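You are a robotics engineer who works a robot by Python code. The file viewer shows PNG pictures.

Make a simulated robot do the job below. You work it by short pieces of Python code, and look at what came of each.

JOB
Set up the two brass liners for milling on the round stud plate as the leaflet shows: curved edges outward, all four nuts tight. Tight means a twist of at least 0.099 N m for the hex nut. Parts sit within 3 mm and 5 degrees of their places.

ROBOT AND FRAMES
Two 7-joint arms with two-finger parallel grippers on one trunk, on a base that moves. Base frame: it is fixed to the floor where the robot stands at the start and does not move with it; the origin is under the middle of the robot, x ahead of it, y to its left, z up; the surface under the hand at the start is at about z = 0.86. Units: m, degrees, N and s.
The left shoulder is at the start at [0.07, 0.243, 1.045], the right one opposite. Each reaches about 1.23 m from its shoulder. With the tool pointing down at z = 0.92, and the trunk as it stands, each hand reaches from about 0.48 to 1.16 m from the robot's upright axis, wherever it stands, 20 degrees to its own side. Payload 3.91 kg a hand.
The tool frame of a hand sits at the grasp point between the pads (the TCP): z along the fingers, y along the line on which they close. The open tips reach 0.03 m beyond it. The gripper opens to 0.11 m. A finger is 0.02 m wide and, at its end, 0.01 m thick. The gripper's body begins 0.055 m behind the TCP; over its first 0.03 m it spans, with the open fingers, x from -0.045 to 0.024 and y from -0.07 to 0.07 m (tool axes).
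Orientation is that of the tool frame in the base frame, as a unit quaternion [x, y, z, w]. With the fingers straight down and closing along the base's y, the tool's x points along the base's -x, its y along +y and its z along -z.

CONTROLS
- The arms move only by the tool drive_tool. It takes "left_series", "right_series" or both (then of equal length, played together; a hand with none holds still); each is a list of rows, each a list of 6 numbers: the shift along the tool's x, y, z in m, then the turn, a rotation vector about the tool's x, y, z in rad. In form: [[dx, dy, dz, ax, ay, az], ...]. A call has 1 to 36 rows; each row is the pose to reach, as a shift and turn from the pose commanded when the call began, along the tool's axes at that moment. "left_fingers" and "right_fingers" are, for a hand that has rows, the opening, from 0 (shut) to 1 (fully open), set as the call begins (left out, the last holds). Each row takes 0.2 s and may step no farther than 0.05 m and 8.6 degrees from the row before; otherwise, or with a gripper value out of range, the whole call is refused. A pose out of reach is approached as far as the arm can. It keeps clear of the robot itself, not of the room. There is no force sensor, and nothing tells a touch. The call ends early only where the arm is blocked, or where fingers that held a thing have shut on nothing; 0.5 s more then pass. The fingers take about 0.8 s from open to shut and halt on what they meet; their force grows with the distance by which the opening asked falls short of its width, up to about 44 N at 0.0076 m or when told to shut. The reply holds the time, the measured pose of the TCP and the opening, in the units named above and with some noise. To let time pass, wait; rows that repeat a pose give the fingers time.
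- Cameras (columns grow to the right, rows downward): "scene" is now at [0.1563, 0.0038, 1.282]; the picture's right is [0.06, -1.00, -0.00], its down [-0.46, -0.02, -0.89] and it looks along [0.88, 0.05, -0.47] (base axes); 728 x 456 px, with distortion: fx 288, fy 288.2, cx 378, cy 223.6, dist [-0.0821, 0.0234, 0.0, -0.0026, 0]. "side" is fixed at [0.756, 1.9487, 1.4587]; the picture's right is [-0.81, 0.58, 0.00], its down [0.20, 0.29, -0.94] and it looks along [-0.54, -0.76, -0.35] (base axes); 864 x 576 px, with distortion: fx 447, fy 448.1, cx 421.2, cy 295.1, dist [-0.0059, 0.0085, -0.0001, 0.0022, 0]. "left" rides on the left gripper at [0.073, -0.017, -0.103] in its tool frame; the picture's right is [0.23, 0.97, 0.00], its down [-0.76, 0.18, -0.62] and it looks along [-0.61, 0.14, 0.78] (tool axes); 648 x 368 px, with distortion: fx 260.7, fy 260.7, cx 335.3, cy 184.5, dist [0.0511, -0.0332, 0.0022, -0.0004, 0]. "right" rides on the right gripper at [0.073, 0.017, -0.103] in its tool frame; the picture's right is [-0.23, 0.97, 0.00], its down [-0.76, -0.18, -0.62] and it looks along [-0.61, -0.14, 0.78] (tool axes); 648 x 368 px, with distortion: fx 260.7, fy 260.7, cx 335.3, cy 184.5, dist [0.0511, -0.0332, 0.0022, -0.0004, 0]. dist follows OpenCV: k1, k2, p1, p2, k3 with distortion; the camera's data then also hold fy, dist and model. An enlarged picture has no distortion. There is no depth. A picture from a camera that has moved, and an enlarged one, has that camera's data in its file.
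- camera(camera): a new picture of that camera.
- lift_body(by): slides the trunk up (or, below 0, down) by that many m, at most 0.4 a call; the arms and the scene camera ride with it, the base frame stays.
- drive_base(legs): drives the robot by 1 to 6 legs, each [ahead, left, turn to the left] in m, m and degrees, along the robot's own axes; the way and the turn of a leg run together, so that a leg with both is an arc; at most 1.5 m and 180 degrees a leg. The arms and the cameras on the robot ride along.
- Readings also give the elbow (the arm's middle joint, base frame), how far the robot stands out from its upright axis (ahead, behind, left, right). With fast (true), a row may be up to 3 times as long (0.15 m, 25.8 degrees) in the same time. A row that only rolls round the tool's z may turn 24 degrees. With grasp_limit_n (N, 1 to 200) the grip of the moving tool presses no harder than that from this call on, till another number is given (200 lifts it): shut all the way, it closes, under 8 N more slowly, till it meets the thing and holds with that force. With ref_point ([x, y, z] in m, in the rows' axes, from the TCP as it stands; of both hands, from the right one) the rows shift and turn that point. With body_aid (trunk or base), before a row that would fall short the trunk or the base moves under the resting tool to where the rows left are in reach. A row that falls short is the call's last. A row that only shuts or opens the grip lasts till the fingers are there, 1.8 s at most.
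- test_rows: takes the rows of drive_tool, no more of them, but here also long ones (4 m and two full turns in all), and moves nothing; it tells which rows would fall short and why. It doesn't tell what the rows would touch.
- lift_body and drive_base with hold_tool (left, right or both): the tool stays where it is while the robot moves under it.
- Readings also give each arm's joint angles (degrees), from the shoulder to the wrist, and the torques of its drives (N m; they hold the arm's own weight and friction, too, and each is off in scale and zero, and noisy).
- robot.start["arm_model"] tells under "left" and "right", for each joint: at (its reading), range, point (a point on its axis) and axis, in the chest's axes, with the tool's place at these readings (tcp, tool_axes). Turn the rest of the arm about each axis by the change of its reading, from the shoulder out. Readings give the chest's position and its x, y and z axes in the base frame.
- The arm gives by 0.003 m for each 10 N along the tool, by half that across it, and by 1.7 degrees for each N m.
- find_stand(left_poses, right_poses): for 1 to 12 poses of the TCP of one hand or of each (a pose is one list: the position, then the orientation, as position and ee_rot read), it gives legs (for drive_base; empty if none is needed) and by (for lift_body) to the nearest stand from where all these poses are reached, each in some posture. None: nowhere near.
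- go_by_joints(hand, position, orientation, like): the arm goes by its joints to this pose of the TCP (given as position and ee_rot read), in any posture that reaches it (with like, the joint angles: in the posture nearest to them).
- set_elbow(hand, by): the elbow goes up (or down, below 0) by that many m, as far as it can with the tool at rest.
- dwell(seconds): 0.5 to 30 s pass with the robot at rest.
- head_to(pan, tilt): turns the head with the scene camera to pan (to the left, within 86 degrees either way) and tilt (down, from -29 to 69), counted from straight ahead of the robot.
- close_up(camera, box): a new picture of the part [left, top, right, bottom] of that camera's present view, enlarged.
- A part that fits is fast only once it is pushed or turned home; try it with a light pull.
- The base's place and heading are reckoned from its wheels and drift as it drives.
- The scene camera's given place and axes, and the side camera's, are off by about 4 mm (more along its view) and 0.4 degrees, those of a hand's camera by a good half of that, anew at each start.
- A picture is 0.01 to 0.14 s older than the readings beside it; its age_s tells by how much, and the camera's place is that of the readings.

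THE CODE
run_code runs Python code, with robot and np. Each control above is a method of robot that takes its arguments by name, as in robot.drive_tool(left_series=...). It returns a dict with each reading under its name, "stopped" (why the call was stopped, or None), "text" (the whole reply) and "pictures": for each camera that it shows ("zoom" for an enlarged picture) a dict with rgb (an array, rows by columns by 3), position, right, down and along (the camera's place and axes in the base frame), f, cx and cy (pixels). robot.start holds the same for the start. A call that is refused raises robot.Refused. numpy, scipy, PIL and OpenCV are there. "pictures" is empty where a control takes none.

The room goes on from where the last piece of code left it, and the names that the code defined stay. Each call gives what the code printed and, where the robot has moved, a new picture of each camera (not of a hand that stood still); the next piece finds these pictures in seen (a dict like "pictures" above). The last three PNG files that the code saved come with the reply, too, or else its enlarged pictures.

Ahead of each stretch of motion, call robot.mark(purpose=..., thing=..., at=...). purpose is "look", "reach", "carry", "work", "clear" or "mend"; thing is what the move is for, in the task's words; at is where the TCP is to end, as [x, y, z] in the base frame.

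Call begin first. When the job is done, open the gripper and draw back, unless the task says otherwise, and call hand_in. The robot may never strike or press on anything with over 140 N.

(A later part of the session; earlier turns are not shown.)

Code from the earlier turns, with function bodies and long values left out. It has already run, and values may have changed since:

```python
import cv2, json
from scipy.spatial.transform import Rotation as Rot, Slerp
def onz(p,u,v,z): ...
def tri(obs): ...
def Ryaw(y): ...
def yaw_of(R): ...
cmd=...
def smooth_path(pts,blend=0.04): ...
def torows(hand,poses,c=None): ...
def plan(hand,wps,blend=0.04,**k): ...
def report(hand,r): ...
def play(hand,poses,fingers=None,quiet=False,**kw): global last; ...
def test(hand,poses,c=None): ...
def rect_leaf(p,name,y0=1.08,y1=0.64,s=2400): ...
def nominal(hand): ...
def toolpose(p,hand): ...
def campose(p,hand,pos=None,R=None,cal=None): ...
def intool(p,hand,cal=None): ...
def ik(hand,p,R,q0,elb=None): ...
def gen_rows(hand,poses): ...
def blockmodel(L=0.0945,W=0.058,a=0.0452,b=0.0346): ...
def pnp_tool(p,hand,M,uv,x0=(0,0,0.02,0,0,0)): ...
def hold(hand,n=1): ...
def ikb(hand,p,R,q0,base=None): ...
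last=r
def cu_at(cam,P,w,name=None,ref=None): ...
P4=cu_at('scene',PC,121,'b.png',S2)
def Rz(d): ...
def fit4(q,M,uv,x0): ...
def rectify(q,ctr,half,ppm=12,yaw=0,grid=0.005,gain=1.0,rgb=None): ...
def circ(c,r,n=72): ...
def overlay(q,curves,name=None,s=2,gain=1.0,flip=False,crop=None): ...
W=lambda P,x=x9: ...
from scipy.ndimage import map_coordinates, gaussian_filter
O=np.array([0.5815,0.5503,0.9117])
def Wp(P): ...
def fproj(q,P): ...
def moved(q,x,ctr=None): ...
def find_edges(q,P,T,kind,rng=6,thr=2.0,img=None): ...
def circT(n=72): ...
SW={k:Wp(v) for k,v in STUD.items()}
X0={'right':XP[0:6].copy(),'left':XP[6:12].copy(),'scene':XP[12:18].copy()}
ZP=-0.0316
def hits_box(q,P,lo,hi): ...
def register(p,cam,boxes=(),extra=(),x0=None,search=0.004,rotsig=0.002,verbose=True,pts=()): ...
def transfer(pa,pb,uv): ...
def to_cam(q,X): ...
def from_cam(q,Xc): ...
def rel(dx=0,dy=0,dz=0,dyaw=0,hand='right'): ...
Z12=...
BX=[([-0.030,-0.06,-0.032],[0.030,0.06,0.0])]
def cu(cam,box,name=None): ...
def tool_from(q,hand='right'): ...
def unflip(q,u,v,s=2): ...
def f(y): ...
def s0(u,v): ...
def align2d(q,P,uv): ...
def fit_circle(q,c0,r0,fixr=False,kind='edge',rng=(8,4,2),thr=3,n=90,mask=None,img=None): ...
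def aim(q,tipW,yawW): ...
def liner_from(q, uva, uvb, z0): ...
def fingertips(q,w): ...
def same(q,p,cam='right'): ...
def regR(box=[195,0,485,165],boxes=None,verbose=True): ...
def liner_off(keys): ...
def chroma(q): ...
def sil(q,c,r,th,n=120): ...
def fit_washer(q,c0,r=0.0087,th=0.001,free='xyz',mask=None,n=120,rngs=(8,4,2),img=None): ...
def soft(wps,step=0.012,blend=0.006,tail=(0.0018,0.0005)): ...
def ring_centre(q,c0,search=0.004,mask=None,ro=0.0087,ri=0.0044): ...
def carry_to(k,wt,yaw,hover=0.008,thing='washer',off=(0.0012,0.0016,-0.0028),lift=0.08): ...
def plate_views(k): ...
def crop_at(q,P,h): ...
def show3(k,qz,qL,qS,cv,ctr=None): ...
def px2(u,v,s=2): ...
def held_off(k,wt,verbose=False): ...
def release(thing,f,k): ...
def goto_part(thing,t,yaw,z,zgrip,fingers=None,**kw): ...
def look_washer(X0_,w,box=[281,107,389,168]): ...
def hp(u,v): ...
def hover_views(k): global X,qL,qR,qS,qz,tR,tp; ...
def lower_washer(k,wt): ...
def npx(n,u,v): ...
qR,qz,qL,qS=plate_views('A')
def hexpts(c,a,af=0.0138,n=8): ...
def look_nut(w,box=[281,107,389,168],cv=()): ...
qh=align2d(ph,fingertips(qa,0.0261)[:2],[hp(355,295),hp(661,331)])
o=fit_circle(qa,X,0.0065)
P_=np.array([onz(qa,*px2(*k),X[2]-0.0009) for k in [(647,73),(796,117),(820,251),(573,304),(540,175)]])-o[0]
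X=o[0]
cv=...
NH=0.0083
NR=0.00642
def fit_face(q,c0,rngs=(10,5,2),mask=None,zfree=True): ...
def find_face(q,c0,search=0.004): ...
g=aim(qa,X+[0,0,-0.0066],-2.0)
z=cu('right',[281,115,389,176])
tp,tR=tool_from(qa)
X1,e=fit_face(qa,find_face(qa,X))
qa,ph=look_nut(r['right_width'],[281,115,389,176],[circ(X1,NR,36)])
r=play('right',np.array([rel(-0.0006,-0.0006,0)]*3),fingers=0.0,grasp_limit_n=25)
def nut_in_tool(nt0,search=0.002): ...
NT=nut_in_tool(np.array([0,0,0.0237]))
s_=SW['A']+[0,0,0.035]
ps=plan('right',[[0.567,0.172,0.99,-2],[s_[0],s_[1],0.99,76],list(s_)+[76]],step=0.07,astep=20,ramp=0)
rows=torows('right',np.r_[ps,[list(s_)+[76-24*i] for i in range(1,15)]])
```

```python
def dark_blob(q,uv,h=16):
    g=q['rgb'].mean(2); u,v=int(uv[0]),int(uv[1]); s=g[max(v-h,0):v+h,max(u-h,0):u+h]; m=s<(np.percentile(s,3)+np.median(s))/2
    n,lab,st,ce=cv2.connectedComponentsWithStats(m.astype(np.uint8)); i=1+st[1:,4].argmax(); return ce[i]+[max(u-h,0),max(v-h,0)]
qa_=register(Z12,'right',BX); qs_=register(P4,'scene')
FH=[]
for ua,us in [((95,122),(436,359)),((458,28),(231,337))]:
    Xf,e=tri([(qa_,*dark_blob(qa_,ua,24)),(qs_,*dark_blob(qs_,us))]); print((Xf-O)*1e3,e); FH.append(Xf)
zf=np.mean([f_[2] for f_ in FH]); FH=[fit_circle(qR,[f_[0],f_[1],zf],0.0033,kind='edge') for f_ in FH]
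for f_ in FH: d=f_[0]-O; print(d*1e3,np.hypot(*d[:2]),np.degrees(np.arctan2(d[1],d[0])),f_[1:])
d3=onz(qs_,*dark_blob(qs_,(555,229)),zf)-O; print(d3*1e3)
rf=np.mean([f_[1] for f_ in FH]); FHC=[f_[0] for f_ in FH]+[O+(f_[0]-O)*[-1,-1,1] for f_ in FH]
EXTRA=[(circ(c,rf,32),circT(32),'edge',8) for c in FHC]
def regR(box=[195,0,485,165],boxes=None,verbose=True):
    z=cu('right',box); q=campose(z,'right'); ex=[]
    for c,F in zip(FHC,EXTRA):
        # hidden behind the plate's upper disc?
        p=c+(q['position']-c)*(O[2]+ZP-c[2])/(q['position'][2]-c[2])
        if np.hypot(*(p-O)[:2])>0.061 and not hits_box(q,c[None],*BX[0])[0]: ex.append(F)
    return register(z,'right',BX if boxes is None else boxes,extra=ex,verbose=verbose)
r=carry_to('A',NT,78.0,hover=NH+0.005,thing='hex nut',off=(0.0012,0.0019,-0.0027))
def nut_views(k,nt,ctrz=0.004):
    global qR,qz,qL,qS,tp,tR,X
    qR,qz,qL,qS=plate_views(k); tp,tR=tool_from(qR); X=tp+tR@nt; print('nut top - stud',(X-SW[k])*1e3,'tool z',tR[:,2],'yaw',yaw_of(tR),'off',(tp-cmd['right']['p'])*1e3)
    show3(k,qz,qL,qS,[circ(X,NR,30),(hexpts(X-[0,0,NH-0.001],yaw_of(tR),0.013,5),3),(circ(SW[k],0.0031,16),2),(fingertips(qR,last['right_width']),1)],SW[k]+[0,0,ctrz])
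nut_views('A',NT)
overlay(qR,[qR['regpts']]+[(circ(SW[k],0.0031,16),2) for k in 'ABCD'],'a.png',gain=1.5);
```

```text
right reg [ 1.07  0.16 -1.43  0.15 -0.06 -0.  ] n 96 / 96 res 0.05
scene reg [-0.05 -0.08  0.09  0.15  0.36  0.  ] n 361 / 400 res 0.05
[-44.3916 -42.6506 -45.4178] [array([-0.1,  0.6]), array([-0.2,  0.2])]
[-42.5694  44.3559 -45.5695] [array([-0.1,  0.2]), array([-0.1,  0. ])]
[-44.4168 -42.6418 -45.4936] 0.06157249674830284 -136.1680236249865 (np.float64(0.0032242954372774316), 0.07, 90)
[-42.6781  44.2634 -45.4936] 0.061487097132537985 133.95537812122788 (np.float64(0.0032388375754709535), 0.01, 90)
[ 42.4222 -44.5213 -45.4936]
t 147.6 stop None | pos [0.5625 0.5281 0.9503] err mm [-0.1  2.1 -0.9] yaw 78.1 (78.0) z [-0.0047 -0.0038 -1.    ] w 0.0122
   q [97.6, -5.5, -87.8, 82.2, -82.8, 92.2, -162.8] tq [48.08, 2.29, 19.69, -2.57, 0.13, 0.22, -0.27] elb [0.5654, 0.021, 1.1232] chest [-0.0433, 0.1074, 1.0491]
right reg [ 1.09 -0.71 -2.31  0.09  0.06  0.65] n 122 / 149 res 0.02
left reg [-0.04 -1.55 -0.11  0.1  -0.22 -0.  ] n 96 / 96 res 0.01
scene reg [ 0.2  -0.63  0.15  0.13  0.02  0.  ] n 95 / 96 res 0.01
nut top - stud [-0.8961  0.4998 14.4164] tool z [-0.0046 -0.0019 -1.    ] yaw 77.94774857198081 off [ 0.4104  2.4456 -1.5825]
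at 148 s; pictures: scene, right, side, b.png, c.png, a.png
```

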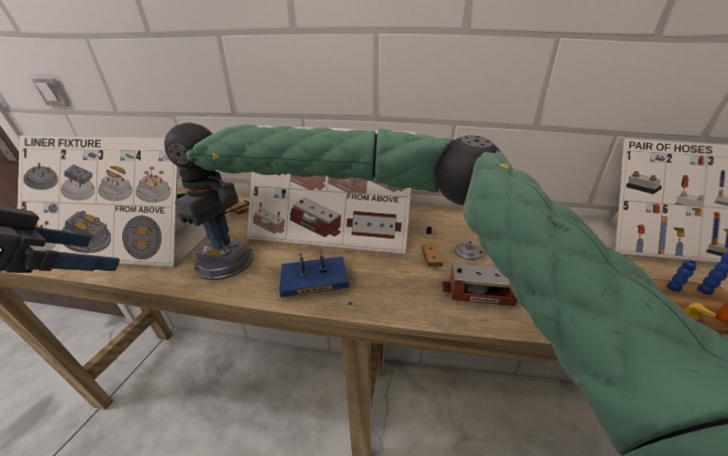

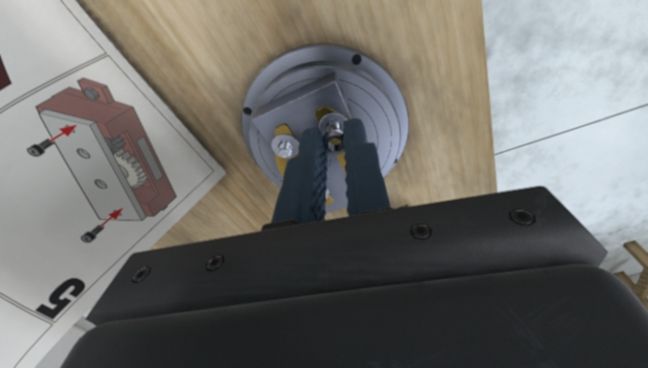

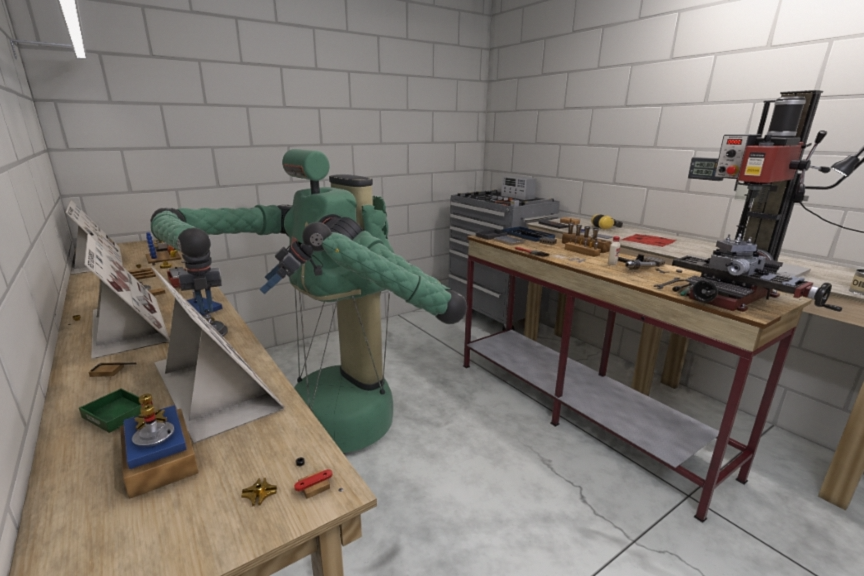

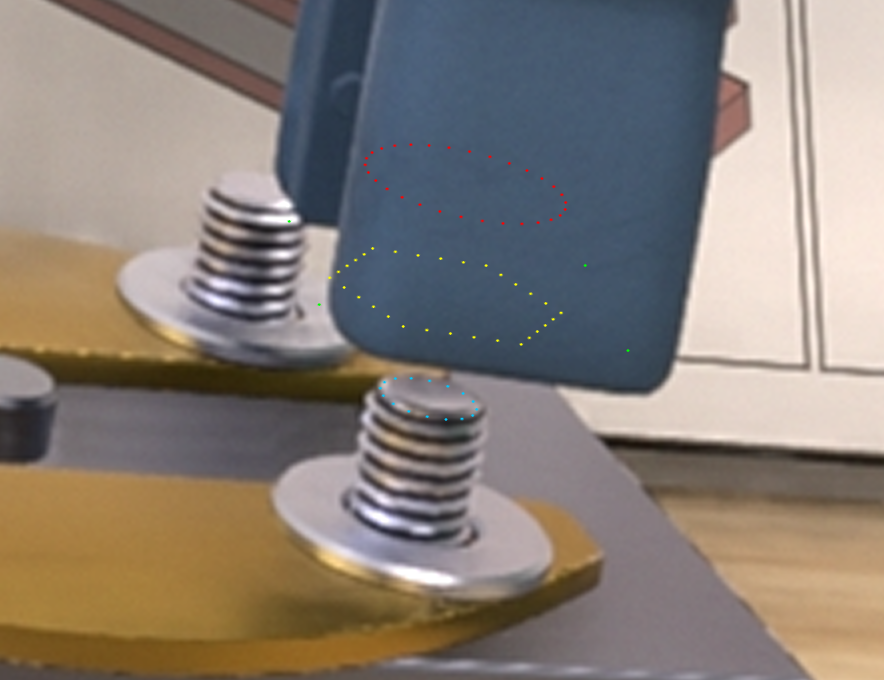

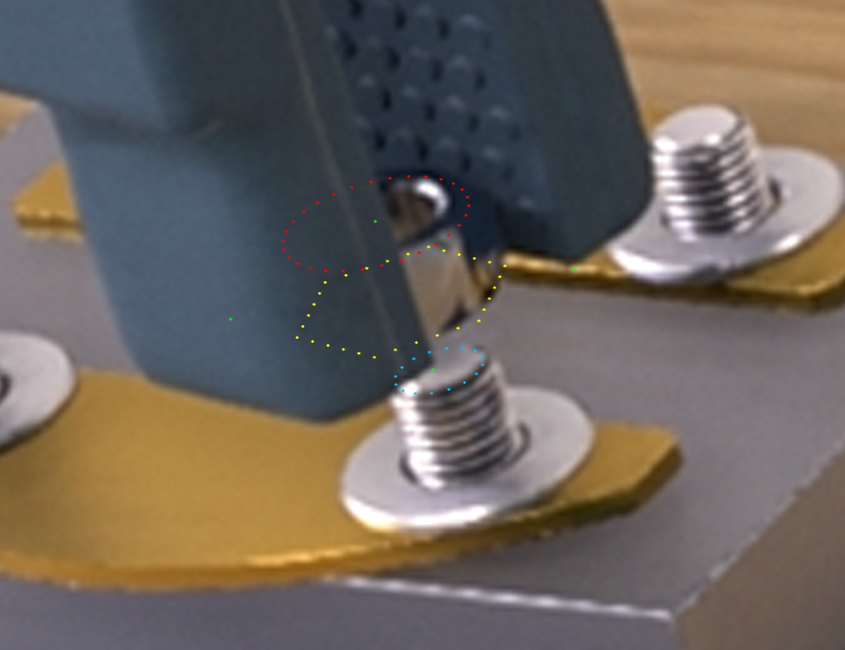

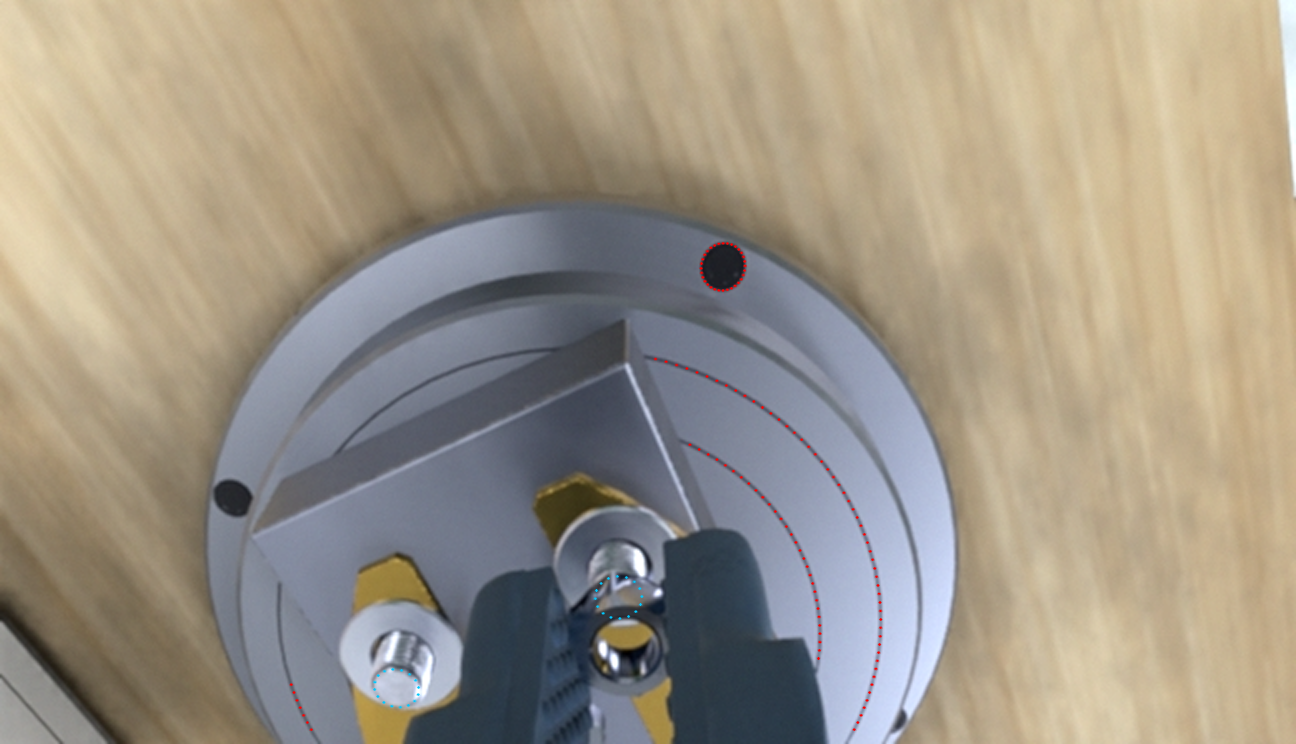

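```python
BX=[([-0.0295,-0.0478,-0.032],[0.0295,0.0478,-0.012]),([-0.034,-0.027,-0.0125],[0.034,0.027,-0.009])]
def regR(box=[205,25,485,184],verbose=True):
    z=cu('right',box); q=campose(z,'right'); tp,tR=tool_from(q); w=last['right_width']/2
    def vis(P):
        o=tR.T@(q['position']-tp); L=(P-tp+[-0.0015,0,0.002])@tR; d=L-o; v=np.ones(len(P),bool)
        for lo,hi in [([-0.012,w-0.002,-0.06],[0.012,w+0.017,0.032]),([-0.012,-w-0.017,-0.06],[0.012,-w+0.002,0.032])]:
            t1=(np.array(lo)-o)/d; t2=(np.array(hi)-o)/d; v&=~(np.minimum(t1,t2).max(1)<np.maximum(t1,t2).min(1))
        return v
    ex=[]
    for P,T,k,th in EXTRA:
        p=P+(q['position']-P)*((O[2]+ZP-P[:,2])/(q['position'][2]-P[:,2]))[:,None]
        v=(np.hypot(*(p-O)[:,:2].T)>0.0585)&vis(P)
        if v.sum(): ex.append((P[v],T[v],k,th))
    return register(z,'right',BX,extra=ex,verbose=verbose)
X0['right']=np.array([0.0015,0.0008,-0.0018,0,0,0])
for i in range(2): d,qR=held_off('A',NT,True)
overlay(qR,[qR['regpts']]+[(circ(SW[k],0.0031,16),2) for k in 'ABCD'],'x.png',gain=1.5);
zs=[d[2]-0.0015,NH+0.0025,NH+0.001,NH-0.0003,NH-0.0015,NH-0.0025,NH-0.003]
r=play('right',np.array([rel(-d[0]-0.0002,-d[1]+0.0003,z-d[2]) for z in zs]))
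NT2=nut_in_tool(NT); nut_views('A',NT2)
```

```text
right reg [-0.44 -0.48  0.08 -0.27 -0.87  2.22] n 189 / 197 res 0.09
held - stud mm [-0.91  0.5  14.5 ] tool z [-0.0036 -0.0023 -1.    ] yaw 78.0 off [ 0.38  2.45 -1.5 ]
right reg [-0.44 -0.48  0.09 -0.24 -0.85  2.19] n 189 / 197 res 0.08
held - stud mm [-0.91  0.5  14.51] tool z [-0.0036 -0.0023 -1.    ] yaw 78.0 off [ 0.38  2.45 -1.49]
t 149.1 stop None | pos [0.5624 0.5281 0.9431] err mm [-1.   2.3  1.1] yaw 78.0 (78.0) z [-0.0056  0.0006 -1.    ] w 0.0122
   q [97.1, -5.3, -88.2, 82.5, -83.2, 91.7, -162.8] tq [45.23, 3.09, 16.26, -1.81, 0.09, 0.88, -0.34] elb [0.5635, 0.0205, 1.1196] chest [-0.0433, 0.1075, 1.0492]
nut in tool [-0.7  -0.03 23.79] (0.41, 79)
right reg [ 0.51 -0.48 -0.39 -0.57 -0.07 -0.23] n 187 / 195 res 0.11
left reg [ 0.29 -1.3  -0.57 -0.58 -0.22 -0.  ] n 118 / 119 res 0.02
scene reg [-0.09 -0.68  0.22  0.03 -0.01  0.  ] n 117 / 119 res 0.03
nut top - stud [0.21   0.4994 5.7214] tool z [-0.0041  0.0013 -1.    ] yaw 77.9800146931801 off [ 0.7347  2.3489 -0.772 ]
at 149 s; pictures: scene, right, side, a.png, b.png, c.png
```

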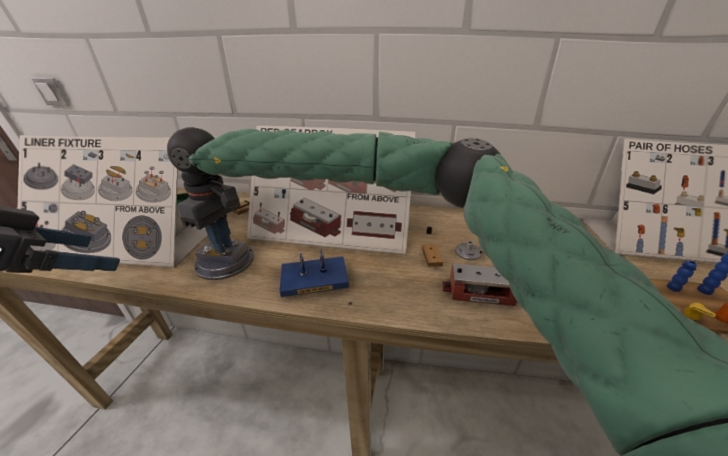

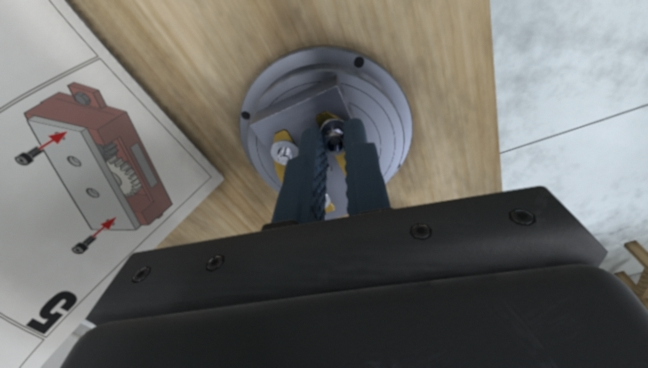

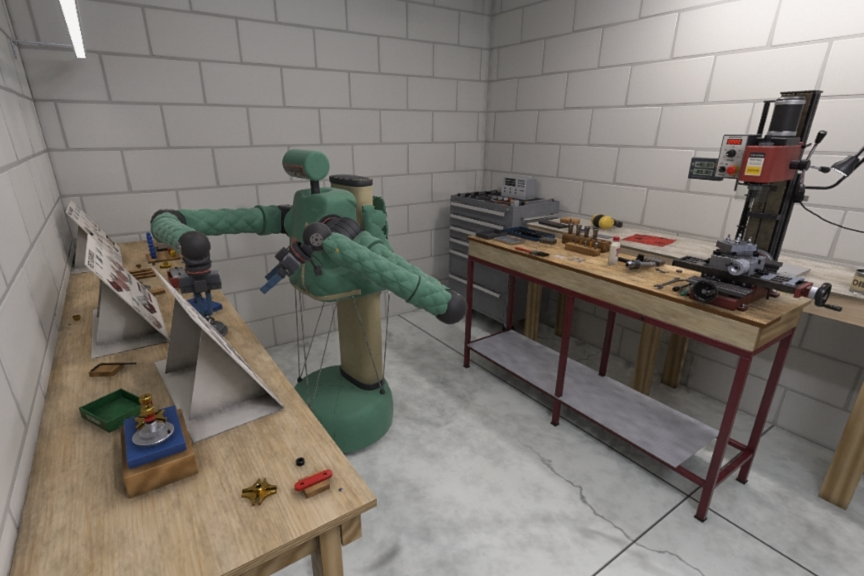

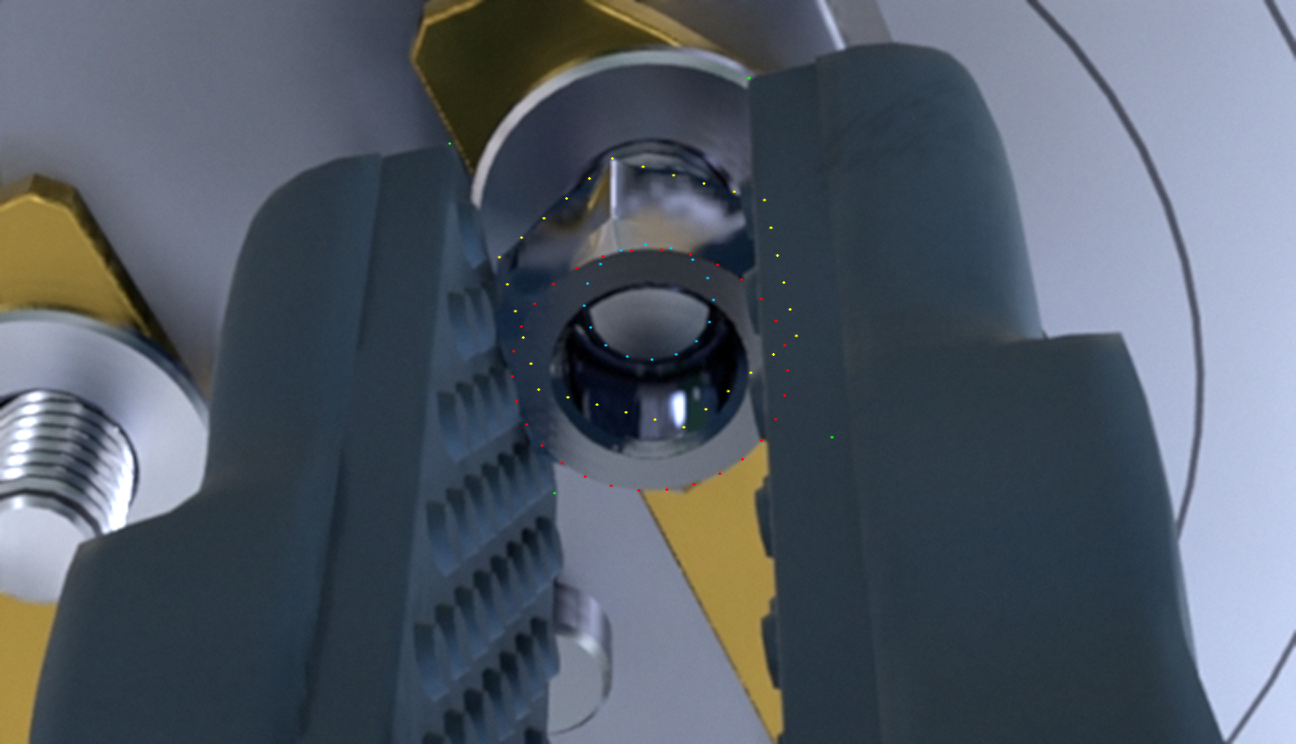

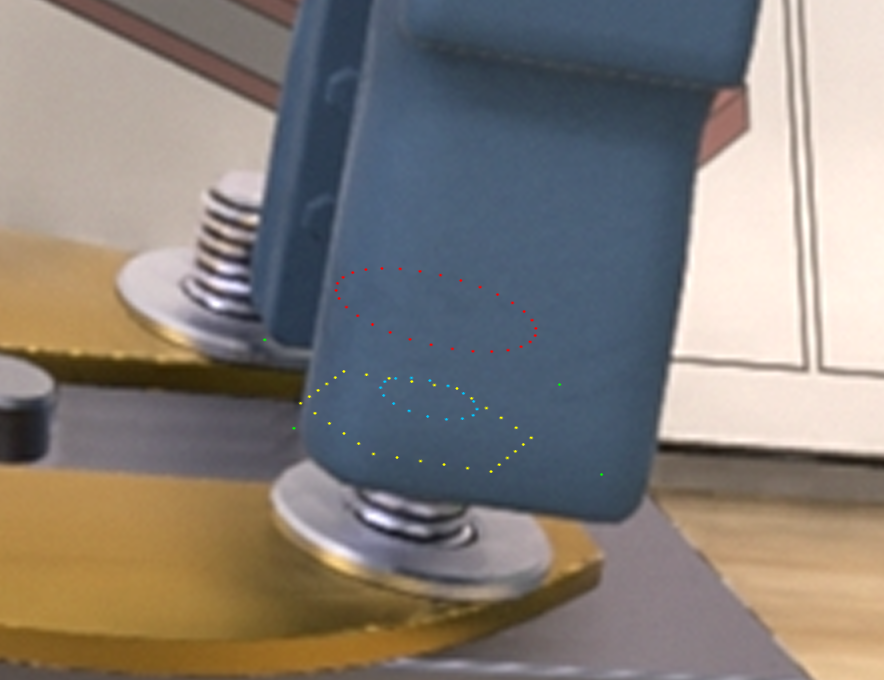

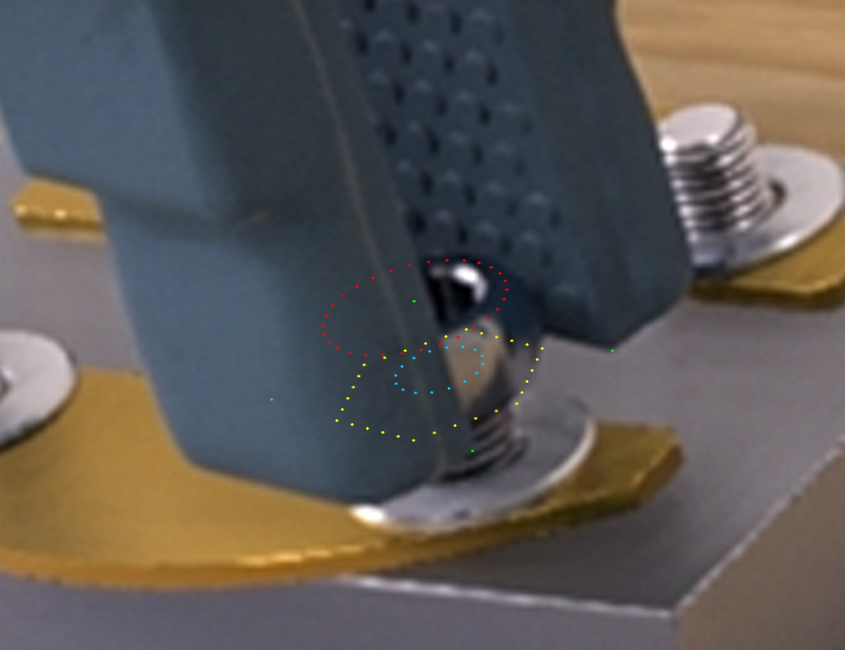

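```python
def angles(total,step=22.0):
    n=1
    while True:
        k=np.arange(n); w=np.minimum(1,np.minimum(k+1,n-k)/2.5)
        if w.sum()*step>=abs(total): return np.cumsum(w)/w.sum()*total
        n+=1
def turn_rows(total,nt,dz=0.0,pre=(0,0,0),step=22.0):
    c=cmd['right']; e=np.array([nt[0],nt[1],0]); ax=c['p']+Ryaw(c['yaw'])@e+np.array(pre)
    return np.array([np.r_[ax-Ryaw(c['yaw']+a)@e+[0,0,dz*a/total],c['yaw']+a] for a in angles(total,step)])
NT=(NT+NT2)/2
robot.mark(purpose='work',thing='hex nut',at=list(map(float,cmd['right']['p']-[0,0,0.006])))
r=play('right',turn_rows(-300,NT,dz=-0.00104,pre=(0,0,-0.0005),step=20))
NT2=nut_in_tool(NT); nut_views('A',NT2,0.0)
```

```text
t 152.9 stop None | pos [0.5642 0.5273 0.9421] err mm [0.3 1.3 1.7] yaw 137.9 (-222.0) z [-0.0045 -0.0004 -1.    ] w 0.0122
   q [112.6, -7.2, -105.8, 82.4, -64.6, 75.3, 132.4] tq [43.71, 9.24, 13.71, -6.24, 0.0, 0.71, -0.31] elb [0.5284, 0.0295, 1.2446] chest [-0.0457, 0.1068, 1.0485]
nut in tool [-0.66 -0.04 23.48] (0.32, 86)
right reg [-0.4   0.11 -0.89 -0.66  0.19  7.65] n 143 / 198 res 0.08
left reg [ 0.14 -1.33 -0.41 -0.78 -0.05 -0.  ] n 119 / 119 res 0.02
scene reg [-0.1  -0.47  0.2  -0.11  0.02  0.  ] n 117 / 119 res 0.02
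nut top - stud [-0.3796  0.3551  4.7422] tool z [-0.0047  0.0027 -1.    ] yaw 138.4263057349281 off [ 0.2456  2.2202 -0.5242]
at 153 s; pictures: scene, right, side, a.png, b.png, c.png
```

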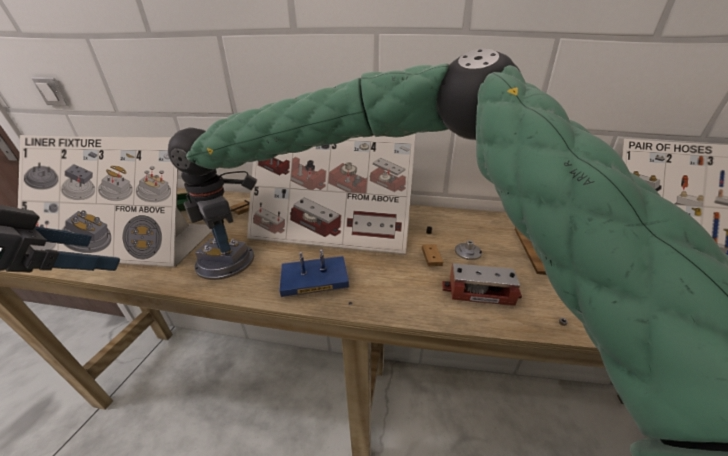

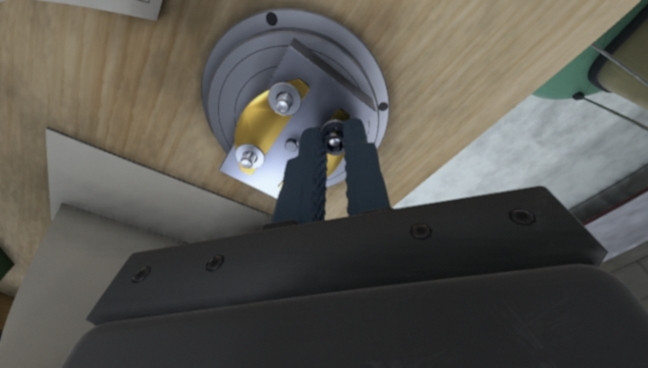

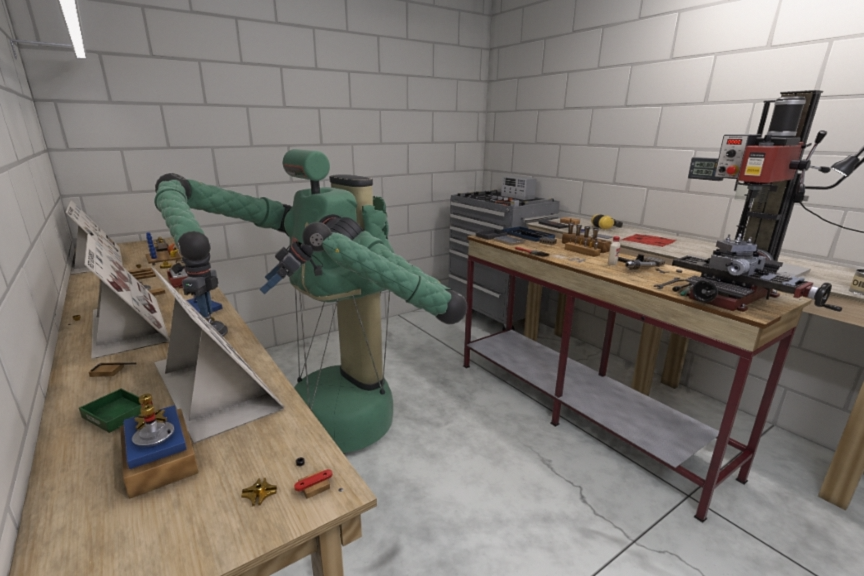

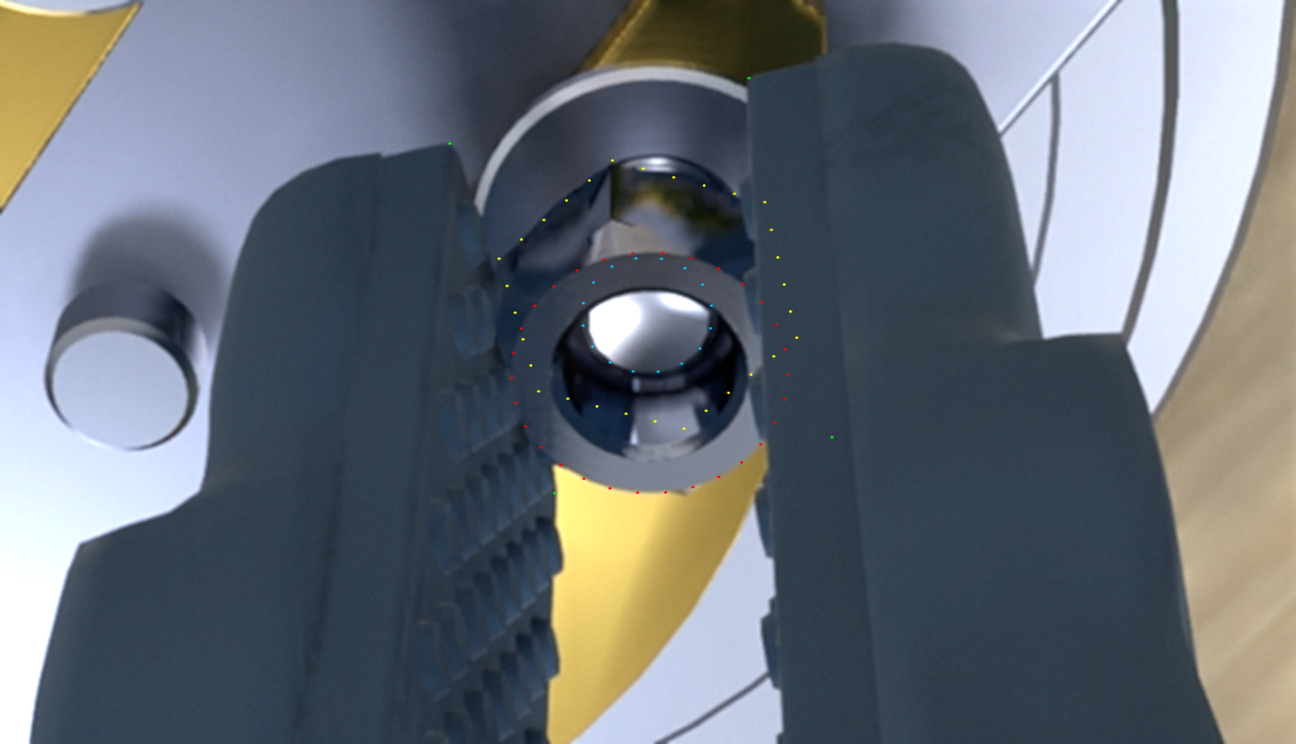

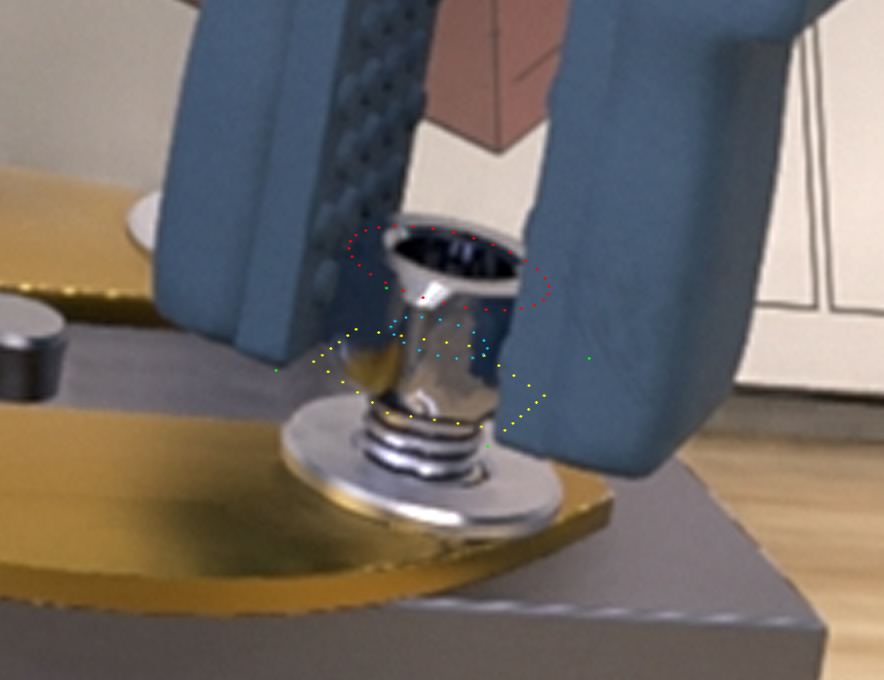

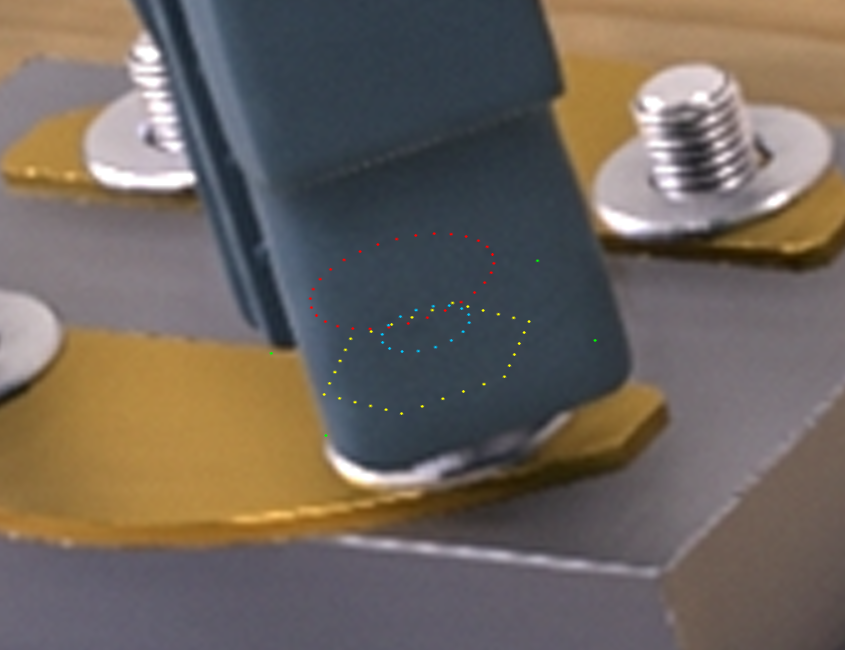

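```python
AX=np.array([0,0,0.026])
def nut_state(k,zguess,show=False):
    """fingers open: nut's top height on the stud's axis, and the tool axis against the stud"""
    qR=regR(verbose=False); qz=same(qR,cu('right',[281,115,389,176])); tp,tR=tool_from(qR)
    c,e=fit_face(qz,find_face(qz,SW[k]+[0,0,zguess],0.0015),zfree=False,rngs=(6,3,2))
    o=qz['position']; dv=c-o; t=((SW[k]-o)[:2]@dv[:2])/(dv[:2]@dv[:2]); X=o+t*dv
    d=tp+tR@AX-SW[k]
    print('  nut top %.2f lateral %s fit %s | tool axis-stud %s tips z %.2f yaw %.1f'%((X-SW[k])[2]*1e3,np.round((X-SW[k])[:2]*1e3,2),e,np.round(d[:2]*1e3,2),(d[2]-0.004)*1e3,yaw_of(tR)))
    if show: overlay(qz,[circ(X,NR,30),(hexpts(X-[0,0,0.001],yaw_of(tR),0.013,5),3),(circ(SW[k],0.0031,16),2)],show,gain=1.5,crop=[130,0,520,330])
    return (X-SW[k])[2],d
def left_view(k,zt,name='b.png'):
    qL=register(cu_at('left',[0.575,0.55,0.897],116),'left',BX,verbose=False); X=SW[k]+[0,0,zt]
    overlay(qL,[circ(X,NR,24),(circ(SW[k]+[0,0,-0.008],0.0087,24),1)],name,flip=True,gain=1.4,s=5,crop=crop_at(qL,SW[k]-[0,0,0.002],68)); return qL
OPEN=0.175
r=play('right',hold('right'),fingers=OPEN)
zt,d=nut_state('A',0.005,'a.png'); left_view('A',zt)
r=play('right',turn_rows(300,np.zeros(3),dz=(zt-0.0065)-(d[2]-0.004),pre=(-d[0],-d[1],0),step=23.5))
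zt,d=nut_state('A',zt,'c.png')
```

```text
t 153.7 stop None | pos [0.5649 0.5283 0.9385] err mm [ 1.   2.3 -1.9] yaw 137.8 (-222.0) z [-0.0047 -0.0067 -1.    ] w 0.0195
   q [112.6, -7.5, -106.0, 82.1, -64.5, 75.7, 132.4] tq [46.23, 8.04, 16.88, -7.72, 0.11, 0.35, -0.35] elb [0.5253, 0.0349, 1.2474] chest [-0.0452, 0.1067, 1.0484]
  nut top 5.53 lateral [-0.04 -0.03] fit (0.36, 114) | tool axis-stud [ 0.76 -1.  ] tips z -3.64 yaw 137.9
t 157.2 stop None | pos [0.5637 0.5281 0.9417] err mm [ 0.5  1.1 -1.4] yaw 78.4 (78.0) z [-0.0003 -0.0028 -1.    ] w 0.0195
   q [96.7, -5.5, -87.8, 82.4, -83.8, 92.2, -163.1] tq [49.05, 1.43, 19.74, -1.57, 0.14, 0.37, -0.27] elb [0.5631, 0.02, 1.1169] chest [-0.0441, 0.1066, 1.0484]
  nut top 5.75 lateral [-0.03  0.02] fit (0.55, 111) | tool axis-stud [0.14 0.1 ] tips z -1.52 yaw 78.3
at 157 s; pictures: scene, right, side, a.png, b.png, c.png
```

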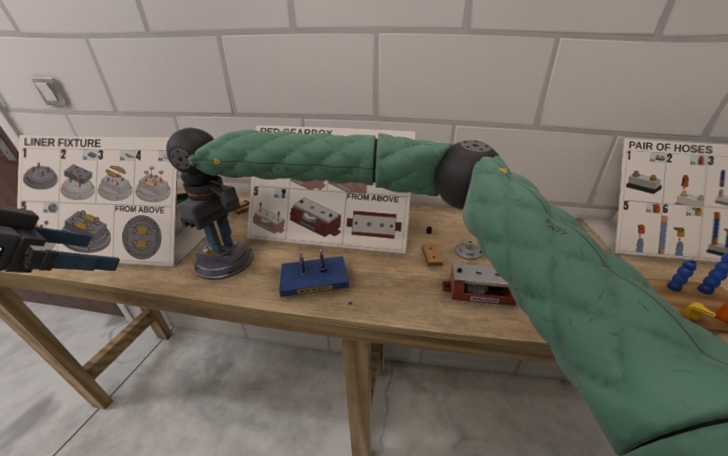

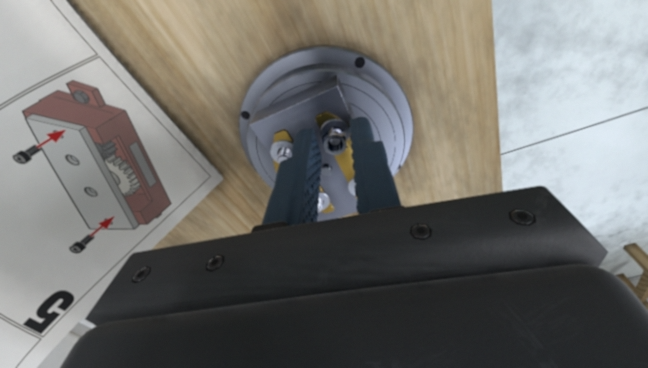

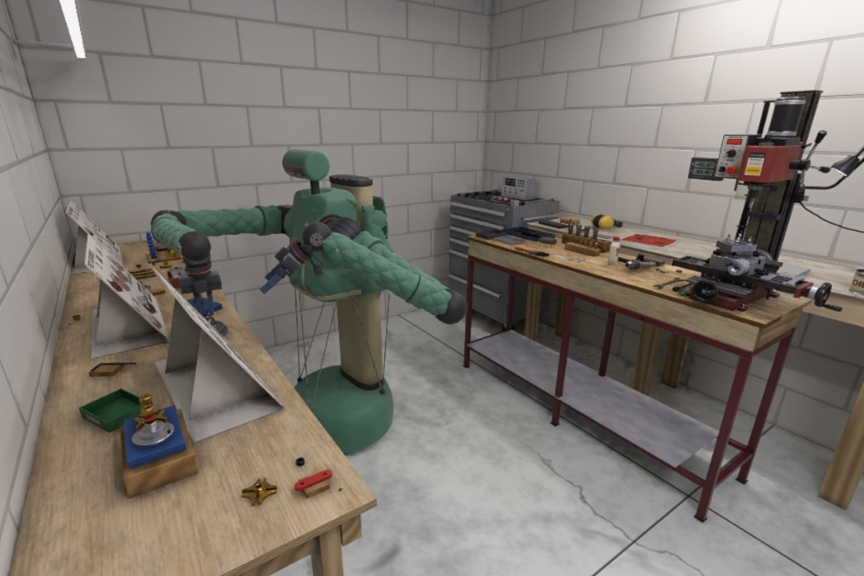

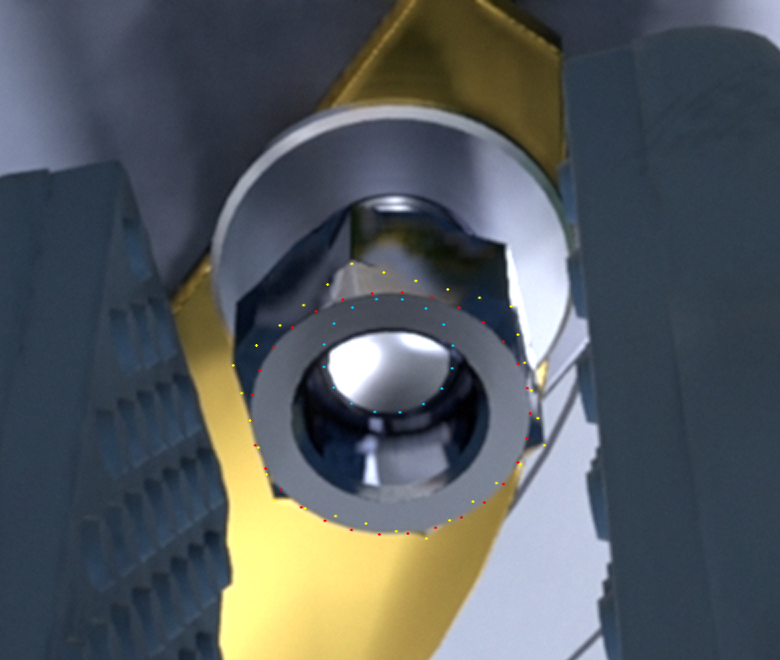

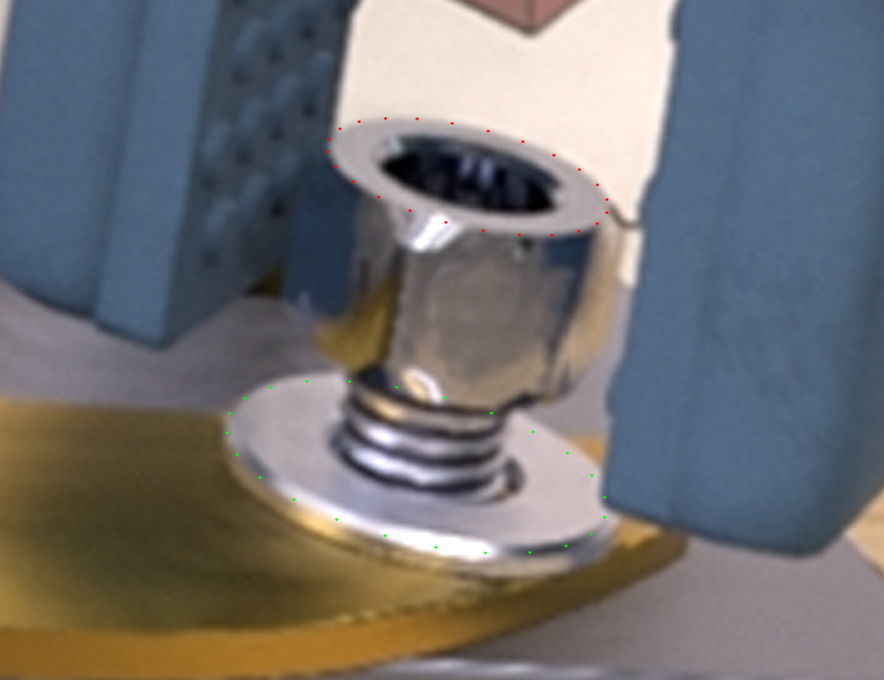

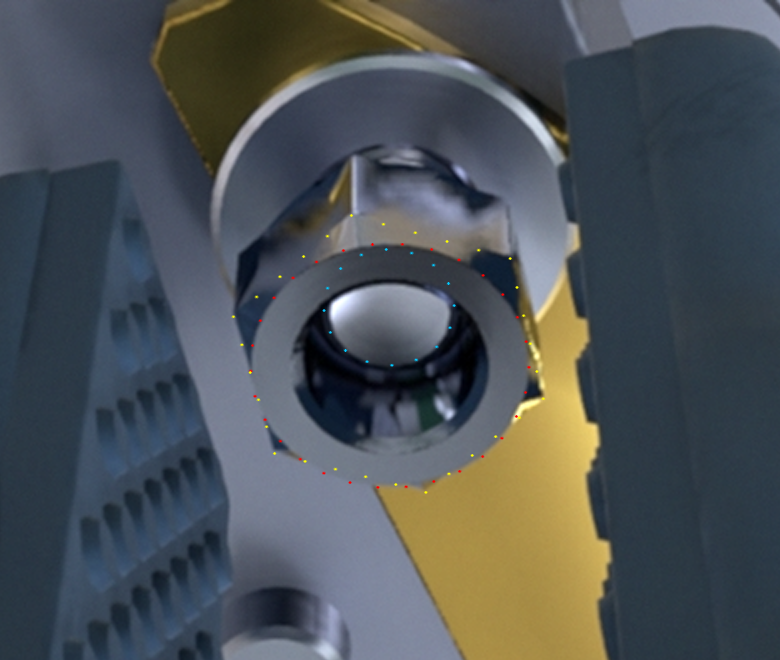

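```python
def brief(r,tag=''):
    R=Rot.from_quat(r['right_ee_rot']).as_matrix(); lag=(yaw_of(R)-cmd['right']['yaw']+180)%360-180
    print(tag,'t',r['time'],'yaw %.0f lag %.1f'%(cmd['right']['yaw'],lag),'w',r['right_width'],'tq',r['right_joint torques'],'j7',r['right_joint angles'][6],r['stopped'] or '')
    assert not r['stopped']
def grip(tag='grip'):
    r=play('right',hold('right'),fingers=0.0,quiet=True); brief(r,tag); assert 0.0115<r['right_width']<0.0131; return r
def stroke(a,nt=np.zeros(3),step=22):
    r=play('right',turn_rows(-a,nt,dz=-0.00125*a/360,step=step),quiet=True); brief(r,'turn %.0f'%a); return r
def ungrip(k,zg):
    r=play('right',hold('right'),fingers=OPEN,quiet=True); assert r['right_width']>0.018; return nut_state(k,zg,'a.png')
def rewind(k,a,zt,d,gain=0.5,below=0.0063):
    zt_=max(zt-below,-0.0055)
    r=play('right',turn_rows(a,np.zeros(3),dz=(zt_-(d[2]-0.004))*(1 if abs(zt_-(d[2]-0.004))>0.001 else 0.5),pre=(-gain*d[0],-gain*d[1],0),step=23.5),quiet=True); assert not r['stopped']
    return nut_state(k,zt,'c.png')
def ecc(d): return Ryaw(cmd['right']['yaw']).T@np.r_[-d[:2],0]*[1,0,0]
zt=0.00555
for i in range(4):
    grip(); stroke(300,ecc(d)); z1,d=ungrip('A',zt-0.00104)
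    assert abs(z1-(zt-0.00104))<0.0005,'nut did not follow'
    zt-=0.00104; left_view('A',z1)
    z2,d=rewind('A',300,zt,d)
    assert np.hypot(*d[:2])<0.0012
```

```text
grip t 158.2 yaw 78 lag -0.2 w 0.0121 tq [49.14, 1.75, 19.75, -2.08, -0.01, 0.15, -0.32] j7 -162.7 
turn 300 t 161.7 yaw -222 lag 0.1 w 0.0121 tq [47.06, 7.45, 17.39, -8.01, 0.16, 0.25, -0.35] j7 132.4 
  nut top 4.57 lateral [-0.03 -0.02] fit (0.49, 112) | tool axis-stud [0.1  0.15] tips z -1.81 yaw 138.1
  nut top 4.77 lateral [ 0. -0.] fit (0.45, 110) | tool axis-stud [-0.51 -0.31] tips z -1.88 yaw 78.1
grip t 166.6 yaw 78 lag -0.2 w 0.0123 tq [49.55, -0.64, 20.31, -1.76, -0.01, -0.71, -0.29] j7 -162.7 
turn 300 t 170.2 yaw -222 lag -0.1 w 0.0123 tq [45.78, 7.29, 16.72, -6.83, 0.19, -0.07, -0.39] j7 132.8 
  nut top 3.50 lateral [0. 0.] fit (0.56, 111) | tool axis-stud [0.44 0.33] tips z -2.79 yaw 137.9
  nut top 3.61 lateral [ 0.03 -0.01] fit (0.51, 111) | tool axis-stud [0.39 0.25] tips z -3.41 yaw 77.2
grip t 175.7 yaw 78 lag 0.2 w 0.0123 tq [48.92, 1.81, 19.7, -2.31, -0.01, 0.34, -0.28] j7 -163.0 
turn 300 t 179.3 yaw -222 lag -0.1 w 0.0123 tq [47.26, 7.45, 18.0, -7.57, 0.14, 0.41, -0.41] j7 133.1 
  nut top 2.47 lateral [-0.02 -0.01] fit (0.5, 110) | tool axis-stud [-0.14  0.34] tips z -3.76 yaw 138.1
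  nut top 2.69 lateral [ 0.01 -0.  ] fit (0.52, 116) | tool axis-stud [ 0.17 -0.28] tips z -3.65 yaw 78.1
grip t 184.4 yaw 78 lag 0.1 w 0.0124 tq [48.43, 2.1, 20.3, -2.57, 0.02, 0.2, -0.34] j7 -162.7 
turn 300 t 188.0 yaw -222 lag -0.1 w 0.0124 tq [45.29, 5.13, 18.24, -5.22, 0.77, 0.42, -0.35] j7 133.6 
  nut top 1.39 lateral [-0.01 -0.01] fit (0.51, 111) | tool axis-stud [-0.8  -0.06] tips z -5.22 yaw 138.1
  nut top 1.53 lateral [ 0.03 -0.01] fit (0.5, 110) | tool axis-stud [ 1.01 -0.53] tips z -4.46 yaw 77.2
at 192 s; pictures: scene, side, a.png, b.png, c.png
```

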